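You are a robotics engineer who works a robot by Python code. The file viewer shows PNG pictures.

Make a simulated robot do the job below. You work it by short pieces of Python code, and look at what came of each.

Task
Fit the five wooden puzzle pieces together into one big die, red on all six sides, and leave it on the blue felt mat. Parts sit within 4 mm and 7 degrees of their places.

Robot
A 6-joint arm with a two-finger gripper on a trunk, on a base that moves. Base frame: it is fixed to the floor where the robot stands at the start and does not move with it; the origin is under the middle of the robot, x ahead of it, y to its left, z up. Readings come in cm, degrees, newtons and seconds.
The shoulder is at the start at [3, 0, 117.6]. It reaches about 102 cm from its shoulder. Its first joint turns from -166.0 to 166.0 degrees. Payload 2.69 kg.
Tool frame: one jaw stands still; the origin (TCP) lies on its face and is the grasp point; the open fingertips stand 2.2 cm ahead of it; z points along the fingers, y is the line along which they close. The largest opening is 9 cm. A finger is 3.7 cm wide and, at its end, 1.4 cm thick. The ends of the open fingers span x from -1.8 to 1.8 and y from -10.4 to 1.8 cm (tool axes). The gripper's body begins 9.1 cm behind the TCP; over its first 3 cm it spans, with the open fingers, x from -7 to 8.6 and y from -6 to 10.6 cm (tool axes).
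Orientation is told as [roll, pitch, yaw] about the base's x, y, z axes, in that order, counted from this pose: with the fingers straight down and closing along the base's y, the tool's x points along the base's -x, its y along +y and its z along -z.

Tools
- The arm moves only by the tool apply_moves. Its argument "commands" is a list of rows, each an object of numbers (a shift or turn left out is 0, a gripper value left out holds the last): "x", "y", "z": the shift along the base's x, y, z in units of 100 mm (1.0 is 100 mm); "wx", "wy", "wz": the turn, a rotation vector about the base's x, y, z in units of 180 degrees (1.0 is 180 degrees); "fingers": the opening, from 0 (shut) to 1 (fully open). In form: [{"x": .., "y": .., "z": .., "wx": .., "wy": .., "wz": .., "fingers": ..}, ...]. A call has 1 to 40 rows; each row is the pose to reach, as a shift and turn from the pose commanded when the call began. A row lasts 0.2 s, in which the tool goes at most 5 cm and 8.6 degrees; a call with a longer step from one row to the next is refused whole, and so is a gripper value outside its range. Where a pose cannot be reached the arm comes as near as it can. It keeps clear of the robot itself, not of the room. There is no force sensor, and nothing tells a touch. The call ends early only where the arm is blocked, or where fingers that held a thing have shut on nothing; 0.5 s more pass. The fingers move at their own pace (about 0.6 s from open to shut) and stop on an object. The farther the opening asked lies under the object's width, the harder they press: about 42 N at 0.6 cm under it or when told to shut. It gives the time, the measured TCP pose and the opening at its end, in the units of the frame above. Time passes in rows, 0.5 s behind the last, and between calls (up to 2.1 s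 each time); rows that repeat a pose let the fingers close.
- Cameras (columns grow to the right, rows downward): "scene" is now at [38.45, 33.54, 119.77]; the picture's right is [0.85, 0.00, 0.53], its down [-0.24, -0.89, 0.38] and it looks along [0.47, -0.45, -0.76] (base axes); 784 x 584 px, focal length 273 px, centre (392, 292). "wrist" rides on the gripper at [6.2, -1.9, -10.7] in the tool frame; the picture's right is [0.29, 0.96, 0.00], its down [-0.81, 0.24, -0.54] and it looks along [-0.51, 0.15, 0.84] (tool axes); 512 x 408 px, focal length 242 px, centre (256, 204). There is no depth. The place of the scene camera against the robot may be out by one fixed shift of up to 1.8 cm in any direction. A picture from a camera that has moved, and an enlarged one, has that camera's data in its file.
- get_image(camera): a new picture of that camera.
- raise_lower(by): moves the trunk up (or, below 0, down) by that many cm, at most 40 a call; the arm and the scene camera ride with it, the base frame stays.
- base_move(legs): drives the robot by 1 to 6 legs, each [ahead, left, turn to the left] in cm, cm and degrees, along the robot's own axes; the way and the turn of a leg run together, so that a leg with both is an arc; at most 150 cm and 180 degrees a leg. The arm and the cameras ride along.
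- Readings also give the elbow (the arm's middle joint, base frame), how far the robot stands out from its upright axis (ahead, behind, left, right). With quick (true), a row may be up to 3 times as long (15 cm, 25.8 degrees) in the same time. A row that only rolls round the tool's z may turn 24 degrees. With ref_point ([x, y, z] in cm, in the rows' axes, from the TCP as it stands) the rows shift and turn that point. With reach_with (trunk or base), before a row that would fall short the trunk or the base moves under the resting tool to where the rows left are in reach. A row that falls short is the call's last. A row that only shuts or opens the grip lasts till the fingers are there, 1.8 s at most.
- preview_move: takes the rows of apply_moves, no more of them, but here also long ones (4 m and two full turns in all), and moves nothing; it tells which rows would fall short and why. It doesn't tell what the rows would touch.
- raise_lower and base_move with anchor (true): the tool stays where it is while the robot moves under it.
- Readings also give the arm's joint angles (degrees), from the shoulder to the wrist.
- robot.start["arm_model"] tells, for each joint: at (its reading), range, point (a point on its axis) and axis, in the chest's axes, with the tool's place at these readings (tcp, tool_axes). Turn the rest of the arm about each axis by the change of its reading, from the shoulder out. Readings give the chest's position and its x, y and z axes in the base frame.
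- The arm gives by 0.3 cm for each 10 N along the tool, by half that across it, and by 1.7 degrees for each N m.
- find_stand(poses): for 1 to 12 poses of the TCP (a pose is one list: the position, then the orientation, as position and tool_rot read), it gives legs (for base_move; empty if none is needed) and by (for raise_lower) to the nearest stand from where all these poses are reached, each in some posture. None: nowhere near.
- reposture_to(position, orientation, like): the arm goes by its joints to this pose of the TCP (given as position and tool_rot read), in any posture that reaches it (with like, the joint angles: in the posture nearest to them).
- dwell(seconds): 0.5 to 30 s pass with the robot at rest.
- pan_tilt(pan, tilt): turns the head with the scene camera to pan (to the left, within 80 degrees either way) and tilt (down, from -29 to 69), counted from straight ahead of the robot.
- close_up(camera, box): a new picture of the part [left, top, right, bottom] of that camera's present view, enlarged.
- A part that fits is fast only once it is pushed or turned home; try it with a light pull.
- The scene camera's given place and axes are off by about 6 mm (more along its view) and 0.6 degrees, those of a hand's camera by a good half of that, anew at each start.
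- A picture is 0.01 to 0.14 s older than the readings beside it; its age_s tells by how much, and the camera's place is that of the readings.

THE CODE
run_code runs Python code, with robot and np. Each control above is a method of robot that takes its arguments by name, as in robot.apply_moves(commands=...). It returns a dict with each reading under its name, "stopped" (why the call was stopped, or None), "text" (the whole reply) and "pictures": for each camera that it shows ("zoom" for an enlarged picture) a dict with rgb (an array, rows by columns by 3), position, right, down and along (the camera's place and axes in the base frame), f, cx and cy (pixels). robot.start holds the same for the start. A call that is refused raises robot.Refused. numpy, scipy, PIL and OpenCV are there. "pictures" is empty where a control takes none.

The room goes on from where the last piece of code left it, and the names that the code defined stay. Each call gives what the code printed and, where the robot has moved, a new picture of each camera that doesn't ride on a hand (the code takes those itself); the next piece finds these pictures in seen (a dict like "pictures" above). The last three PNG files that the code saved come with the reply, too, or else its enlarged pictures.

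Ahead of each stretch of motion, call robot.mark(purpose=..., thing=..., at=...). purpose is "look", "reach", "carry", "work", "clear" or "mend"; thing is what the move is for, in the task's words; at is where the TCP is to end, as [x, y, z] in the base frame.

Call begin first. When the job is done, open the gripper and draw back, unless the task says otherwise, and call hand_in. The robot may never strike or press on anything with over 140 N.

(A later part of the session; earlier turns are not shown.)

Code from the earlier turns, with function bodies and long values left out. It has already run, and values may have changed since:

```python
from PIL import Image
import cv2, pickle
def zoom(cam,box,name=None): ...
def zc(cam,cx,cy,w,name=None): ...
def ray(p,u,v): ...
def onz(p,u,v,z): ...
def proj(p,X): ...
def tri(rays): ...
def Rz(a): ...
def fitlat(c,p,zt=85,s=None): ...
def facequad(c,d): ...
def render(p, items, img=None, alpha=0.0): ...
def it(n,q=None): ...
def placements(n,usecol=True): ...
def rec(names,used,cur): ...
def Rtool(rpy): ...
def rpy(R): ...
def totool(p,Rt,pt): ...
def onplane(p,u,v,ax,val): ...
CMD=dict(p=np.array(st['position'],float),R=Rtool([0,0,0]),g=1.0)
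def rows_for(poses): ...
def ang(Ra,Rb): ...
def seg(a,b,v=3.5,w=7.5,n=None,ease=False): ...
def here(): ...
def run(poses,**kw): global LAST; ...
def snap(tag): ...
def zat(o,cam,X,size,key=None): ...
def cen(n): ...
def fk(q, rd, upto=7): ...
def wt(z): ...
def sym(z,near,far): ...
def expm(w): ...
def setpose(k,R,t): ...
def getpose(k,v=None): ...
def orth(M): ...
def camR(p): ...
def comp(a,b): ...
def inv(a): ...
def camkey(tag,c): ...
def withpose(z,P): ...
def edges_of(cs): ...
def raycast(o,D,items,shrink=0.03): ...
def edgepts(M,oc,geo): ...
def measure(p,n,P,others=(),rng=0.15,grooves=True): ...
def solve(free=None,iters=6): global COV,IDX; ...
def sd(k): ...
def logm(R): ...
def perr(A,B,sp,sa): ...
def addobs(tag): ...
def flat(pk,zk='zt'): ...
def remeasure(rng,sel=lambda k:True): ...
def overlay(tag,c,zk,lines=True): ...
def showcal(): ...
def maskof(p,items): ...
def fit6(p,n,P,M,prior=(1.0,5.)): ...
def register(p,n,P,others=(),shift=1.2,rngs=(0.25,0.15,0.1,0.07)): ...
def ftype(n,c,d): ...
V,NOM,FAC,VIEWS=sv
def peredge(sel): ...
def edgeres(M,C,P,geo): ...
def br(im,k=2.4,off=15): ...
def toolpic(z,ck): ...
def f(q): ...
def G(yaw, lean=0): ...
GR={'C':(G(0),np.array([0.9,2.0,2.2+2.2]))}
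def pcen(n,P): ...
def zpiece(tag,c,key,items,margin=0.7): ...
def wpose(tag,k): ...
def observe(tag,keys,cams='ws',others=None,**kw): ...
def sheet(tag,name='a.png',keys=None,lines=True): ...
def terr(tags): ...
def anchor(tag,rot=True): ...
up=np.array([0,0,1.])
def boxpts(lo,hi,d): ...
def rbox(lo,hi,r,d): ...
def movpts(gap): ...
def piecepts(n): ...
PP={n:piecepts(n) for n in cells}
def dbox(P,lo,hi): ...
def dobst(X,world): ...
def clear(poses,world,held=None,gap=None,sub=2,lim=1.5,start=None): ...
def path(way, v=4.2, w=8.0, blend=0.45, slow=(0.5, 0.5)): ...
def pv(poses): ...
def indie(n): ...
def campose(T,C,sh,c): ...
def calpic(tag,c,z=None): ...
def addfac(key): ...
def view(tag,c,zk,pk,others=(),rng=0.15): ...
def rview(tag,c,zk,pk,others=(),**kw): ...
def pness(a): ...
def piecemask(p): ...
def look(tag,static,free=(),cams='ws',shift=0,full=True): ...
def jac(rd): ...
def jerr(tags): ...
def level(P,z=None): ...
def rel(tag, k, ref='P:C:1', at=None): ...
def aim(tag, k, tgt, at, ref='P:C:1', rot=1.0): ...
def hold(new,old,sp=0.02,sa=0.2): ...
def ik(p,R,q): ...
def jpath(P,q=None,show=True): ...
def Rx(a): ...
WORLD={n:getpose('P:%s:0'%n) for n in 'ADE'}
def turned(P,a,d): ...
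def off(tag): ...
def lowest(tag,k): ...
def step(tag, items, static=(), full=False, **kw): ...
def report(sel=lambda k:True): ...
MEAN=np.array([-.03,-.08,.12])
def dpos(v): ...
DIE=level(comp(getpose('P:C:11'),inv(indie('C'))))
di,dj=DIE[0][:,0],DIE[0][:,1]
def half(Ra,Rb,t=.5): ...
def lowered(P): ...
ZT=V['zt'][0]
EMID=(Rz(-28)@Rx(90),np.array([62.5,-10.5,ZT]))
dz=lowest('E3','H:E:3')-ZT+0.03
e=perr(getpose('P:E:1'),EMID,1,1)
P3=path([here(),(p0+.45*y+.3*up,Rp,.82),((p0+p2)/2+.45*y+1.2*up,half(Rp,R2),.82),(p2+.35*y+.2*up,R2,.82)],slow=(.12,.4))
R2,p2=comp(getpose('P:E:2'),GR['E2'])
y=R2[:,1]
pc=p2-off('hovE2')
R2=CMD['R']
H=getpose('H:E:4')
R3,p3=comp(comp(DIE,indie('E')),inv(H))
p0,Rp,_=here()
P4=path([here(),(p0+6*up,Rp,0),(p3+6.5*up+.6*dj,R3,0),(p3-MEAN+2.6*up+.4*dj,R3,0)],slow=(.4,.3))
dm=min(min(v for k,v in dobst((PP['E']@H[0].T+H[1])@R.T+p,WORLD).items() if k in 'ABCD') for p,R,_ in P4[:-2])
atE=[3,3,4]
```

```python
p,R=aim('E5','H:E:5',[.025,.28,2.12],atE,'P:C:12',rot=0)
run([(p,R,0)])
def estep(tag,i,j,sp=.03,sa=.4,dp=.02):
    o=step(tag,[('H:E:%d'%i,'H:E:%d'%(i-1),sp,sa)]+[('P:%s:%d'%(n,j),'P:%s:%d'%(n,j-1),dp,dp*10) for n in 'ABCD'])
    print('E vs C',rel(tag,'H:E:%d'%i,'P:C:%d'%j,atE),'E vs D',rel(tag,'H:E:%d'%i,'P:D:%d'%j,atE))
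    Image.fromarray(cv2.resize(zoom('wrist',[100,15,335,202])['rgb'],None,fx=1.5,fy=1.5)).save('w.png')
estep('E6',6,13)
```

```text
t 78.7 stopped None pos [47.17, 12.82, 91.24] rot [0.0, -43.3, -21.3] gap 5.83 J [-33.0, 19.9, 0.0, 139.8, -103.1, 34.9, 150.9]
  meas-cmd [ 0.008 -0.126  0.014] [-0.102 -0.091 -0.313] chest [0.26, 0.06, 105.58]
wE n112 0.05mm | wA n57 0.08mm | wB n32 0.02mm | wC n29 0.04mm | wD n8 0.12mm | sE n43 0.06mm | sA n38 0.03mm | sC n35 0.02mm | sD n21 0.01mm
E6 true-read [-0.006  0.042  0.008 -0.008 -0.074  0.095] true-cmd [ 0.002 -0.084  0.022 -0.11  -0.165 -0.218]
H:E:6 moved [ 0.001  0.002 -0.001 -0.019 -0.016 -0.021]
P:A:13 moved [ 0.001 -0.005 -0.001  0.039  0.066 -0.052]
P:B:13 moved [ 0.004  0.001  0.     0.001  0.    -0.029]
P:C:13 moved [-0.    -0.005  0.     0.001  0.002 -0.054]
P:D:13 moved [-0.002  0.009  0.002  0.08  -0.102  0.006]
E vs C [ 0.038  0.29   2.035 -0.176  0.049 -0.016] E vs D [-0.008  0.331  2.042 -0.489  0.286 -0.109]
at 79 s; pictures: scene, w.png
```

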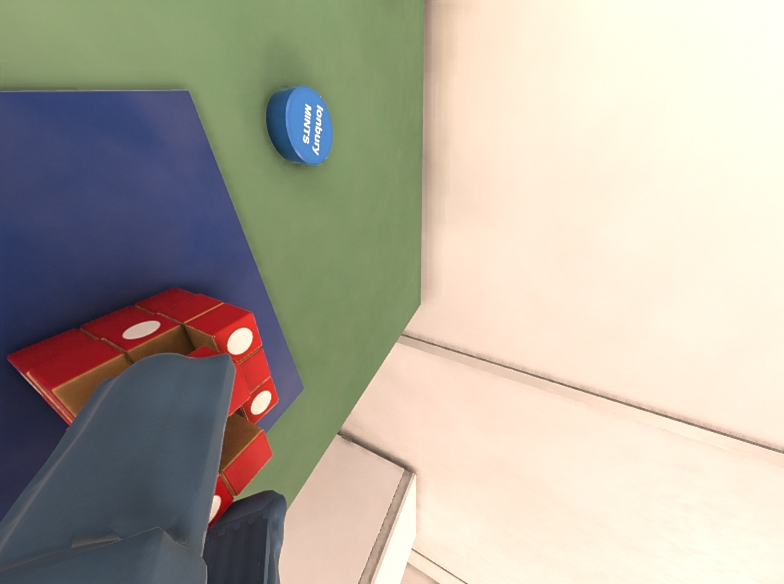

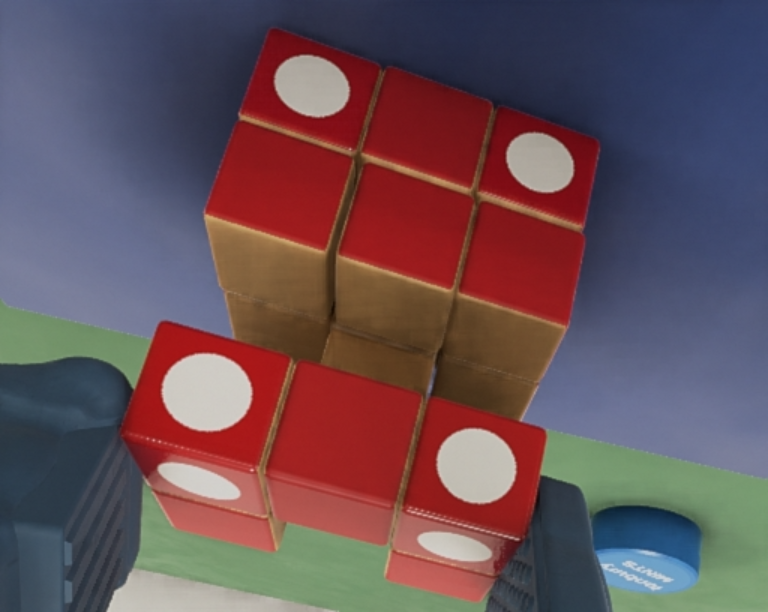

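```python
p,R=aim('E6','H:E:6',[.03,.26,1.55],atE,'P:C:13',rot=0)
run([(p,R,0)])
estep('E7',7,14,.1,1.5,.04)
```

```text
t 79.2 stopped None pos [47.26, 12.87, 90.77] rot [0.0, -43.6, -21.2] gap 5.83 J [-33.0, 20.7, 0.0, 139.9, -104.1, 35.1, 152.2]
  meas-cmd [ 0.073 -0.058  0.029] [-0.21  -0.371 -0.213] chest [0.28, 0.06, 105.58]
wE n110 0.04mm | wA n48 0.08mm | wB n33 0.03mm | wC n30 0.05mm | sE n40 0.06mm | sA n37 0.03mm | sC n36 0.03mm | sD n25 0.01mm
E7 true-read [-0.075  0.015  0.053  0.069  0.086  0.075] true-cmd [-0.003 -0.044  0.082 -0.141 -0.285 -0.138]
H:E:7 moved [-0.001  0.     0.003  0.001 -0.007 -0.011]
P:A:14 moved [-0.002 -0.009 -0.005  0.127  0.008  0.066]
P:B:14 moved [ 0.003 -0.011 -0.    -0.001  0.     0.077]
P:C:14 moved [ 0.002 -0.008 -0.    -0.001 -0.001  0.037]
P:D:14 moved [-0.002 -0.002  0.003 -0.107 -0.078 -0.005]
E vs C [ 0.078  0.269  1.613 -0.305  0.041  0.035] E vs D [ 0.025  0.303  1.619 -0.508  0.208 -0.017]
at 79 s; pictures: scene, w.png
```

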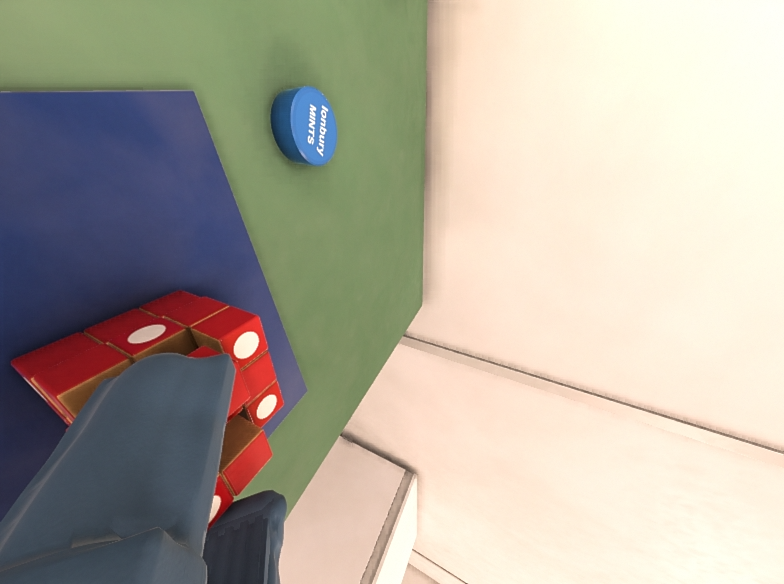

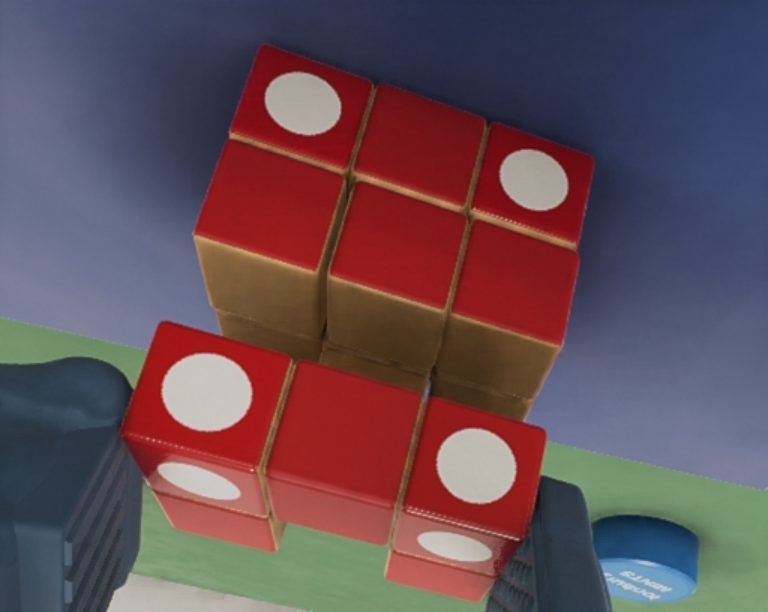

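```python
P=[aim('E7','H:E:7',t,atE,'P:C:14',rot=0)+(0,) for t in([.06,.22,.9],[.05,.15,.3],[.045,.02,.05])]
run(P)
estep('E8',8,15,.05,.7,.04)
for n in 'ABD':print(n,rel('E8','P:%s:15'%n,'P:C:15'))
```

```text
t 80.1 stopped None pos [47.39, 12.73, 89.19] rot [0.0, -43.4, -21.2] gap 5.83 J [-32.6, 23.3, 0.0, 139.8, -108.0, 35.7, 156.6]
  meas-cmd [-0.017 -0.078  0.012] [-0.138 -0.184 -0.213] chest [0.28, 0.06, 105.58]
wE n105 0.07mm | wA n48 0.05mm | wB n22 0.02mm | wC n30 0.03mm | wD n21 0.02mm | sE n43 0.06mm | sA n33 0.02mm | sC n36 0.01mm | sD n28 0.04mm
E8 true-read [ 0.018  0.031  0.038  0.048 -0.009  0.028] true-cmd [ 0.    -0.047  0.05  -0.09  -0.193 -0.185]
H:E:8 moved [-0.005  0.003 -0.015 -0.012 -0.551 -0.119]
P:A:15 moved [ 0.015 -0.004  0.014 -0.248 -0.221  0.226]
P:B:15 moved [ 0.01   0.006 -0.    -0.001  0.001 -0.02 ]
P:C:15 moved [0.011 0.008 0.001 0.002 0.003 0.002]
P:D:15 moved [ 0.007 -0.037 -0.023 -0.269 -0.084  0.108]
E vs C [ 0.03   0.014  0.02  -0.755  0.1    0.08 ] E vs D [ 0.022  0.055  0.06  -0.779  0.047 -0.078]
A [ 0.08  -0.088 -0.04  -0.117 -0.253 -0.019]
B [ 0.001 -0.042  0.     0.     0.002 -0.005]
D [ 0.012 -0.045 -0.039  0.024  0.054  0.158]
at 80 s; pictures: scene, w.png
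```

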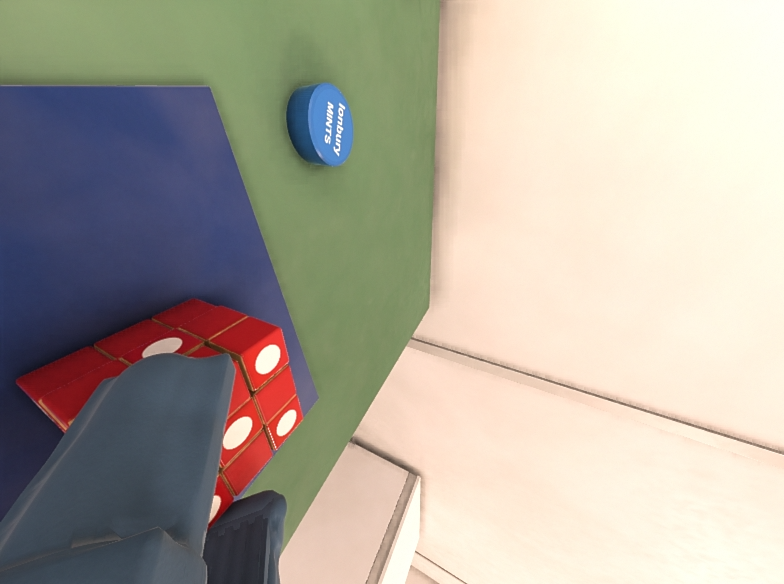

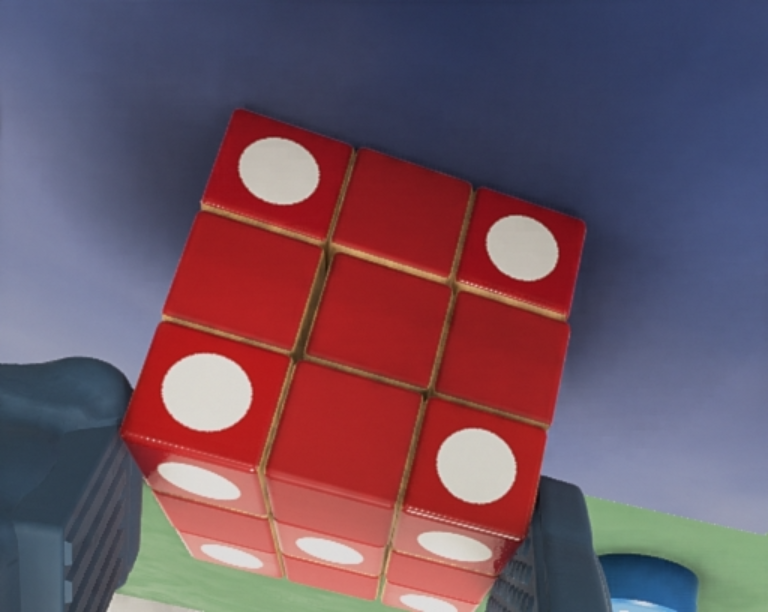

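```python
p0,Rp,_=here();y0,z0=Rp[:,1],Rp[:,2]
WORLD={n:getpose('P:%s:15'%n) for n in 'ABCD'};WORLD['E']=wpose('E8','H:E:8')
pe=p0+.6*y0+10*up-1.5*dj;Re=G(-21,22)
robot.mark(purpose='clear',thing='the finished die on the blue felt mat',at=pe.tolist())
run([(p0+.03*y0,Rp,.86)])
P=path([here(),(p0+.45*y0+.25*up,Rp,.86),(p0+.6*y0+3.5*up,Rp,1),(pe,Re,1)],slow=(.14,.4));clear(P,WORLD);jpath(P);assert pv(P)
run(P)
setpose('P:E:15',*WORLD['E'])
o=step('end',[('P:%s:16'%n,'P:%s:15'%n,.15,1.5) for n in 'ABCDE'])
for n in 'ABDE':print(n,rel('end','P:%s:16'%n,'P:C:16'))
D_=comp(getpose('P:C:16'),inv(indie('C')));print('die centre',D_[0]@[3,3,0]+D_[1])
z=zpiece('end','w','all',[(n,getpose('P:%s:16'%n)) for n in 'ABCDE'],1.5);Image.fromarray(cv2.resize(z['rgb'],None,fx=1.5,fy=1.5)).save('a.png')
```

```text
t 80.9 stopped None pos [47.44, 12.73, 89.18] rot [-0.1, -43.4, -21.1] gap 7.79 J [-32.6, 23.4, 0.0, 139.7, -107.9, 35.6, 156.4]
  meas-cmd [ 0.022 -0.106  0.002] [-0.206 -0.158 -0.182] chest [0.27, 0.06, 105.58]
clearance: fix-E 0.38@0, fix-A 0.69@0, mov-E 1.20@0
J end [-23.  11.   0. 124. -29.  33.  67.] max step [ 4.  6.  0.  6. 27.  4. 31.] min|J5| 27.0 max|J6| 156.0
preview: every row is in reach
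t 83.2 stopped None pos [48.92, 12.66, 99.26] rot [-0.3, -22.2, -20.9] gap 8.96 J [-23.2, 10.2, 0.0, 124.3, -29.6, 32.7, 67.4]
  meas-cmd [-0.101 -0.165  0.082] [-0.331 -0.087 -0.013] chest [0.25, 0.02, 105.58]
wA n54 0.05mm | wB n21 0.01mm | wC n25 0.02mm | wD n33 0.03mm | wE n72 0.09mm | sA n44 0.03mm | sC n38 0.01mm | sD n43 0.04mm | sE n75 0.09mm
end true-read [-0.036  0.103  0.009 -0.029 -0.026  0.053] true-cmd [-0.137 -0.062  0.091 -0.36  -0.114  0.04 ]
P:A:16 moved [0.009 0.013 0.041 0.08  0.211 0.007]
P:B:16 moved [-0.001 -0.01  -0.     0.001 -0.001 -0.038]
P:C:16 moved [ 0.005 -0.003 -0.001 -0.001 -0.    -0.015]
P:D:16 moved [ 0.008 -0.011 -0.001 -0.262 -0.294  0.038]
P:E:16 moved [ 0.03  -0.039 -0.101 -0.426  1.508 -0.015]
A [ 0.095 -0.09  -0.011  0.109 -0.252  0.002]
B [-0.01  -0.039  0.001 -0.    -0.    -0.027]
D [ 0.002 -0.061 -0.03  -0.344  0.192  0.211]
E [-0.011  0.013  0.002  0.497  1.042  0.087]
die centre [48.327  9.2   82.29 ]
at 83 s; pictures: scene, w.png, a.png
```

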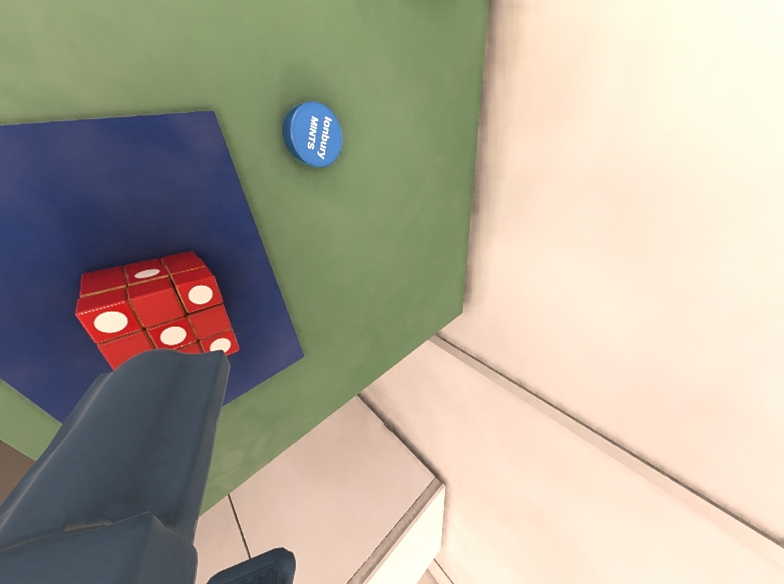

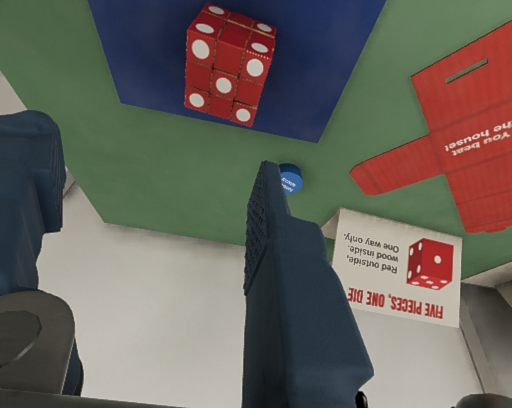

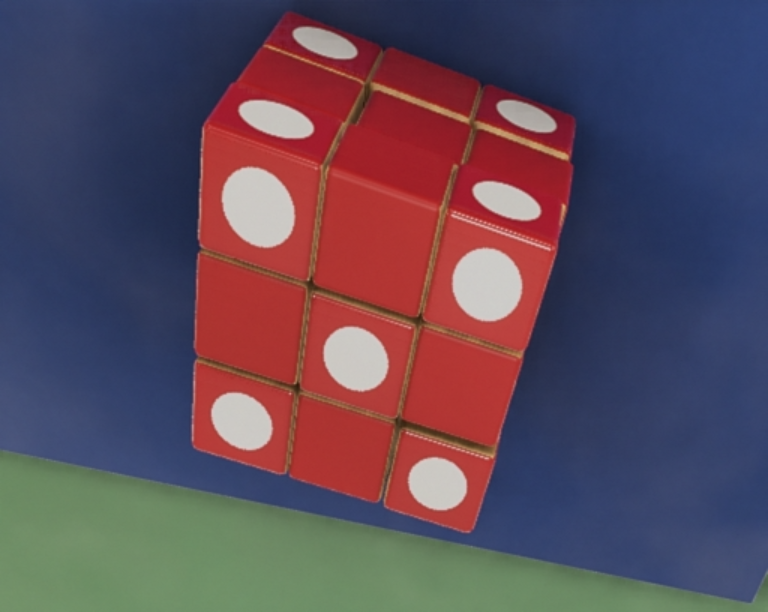

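Request:
hand_in()

```text
Handed in.
```

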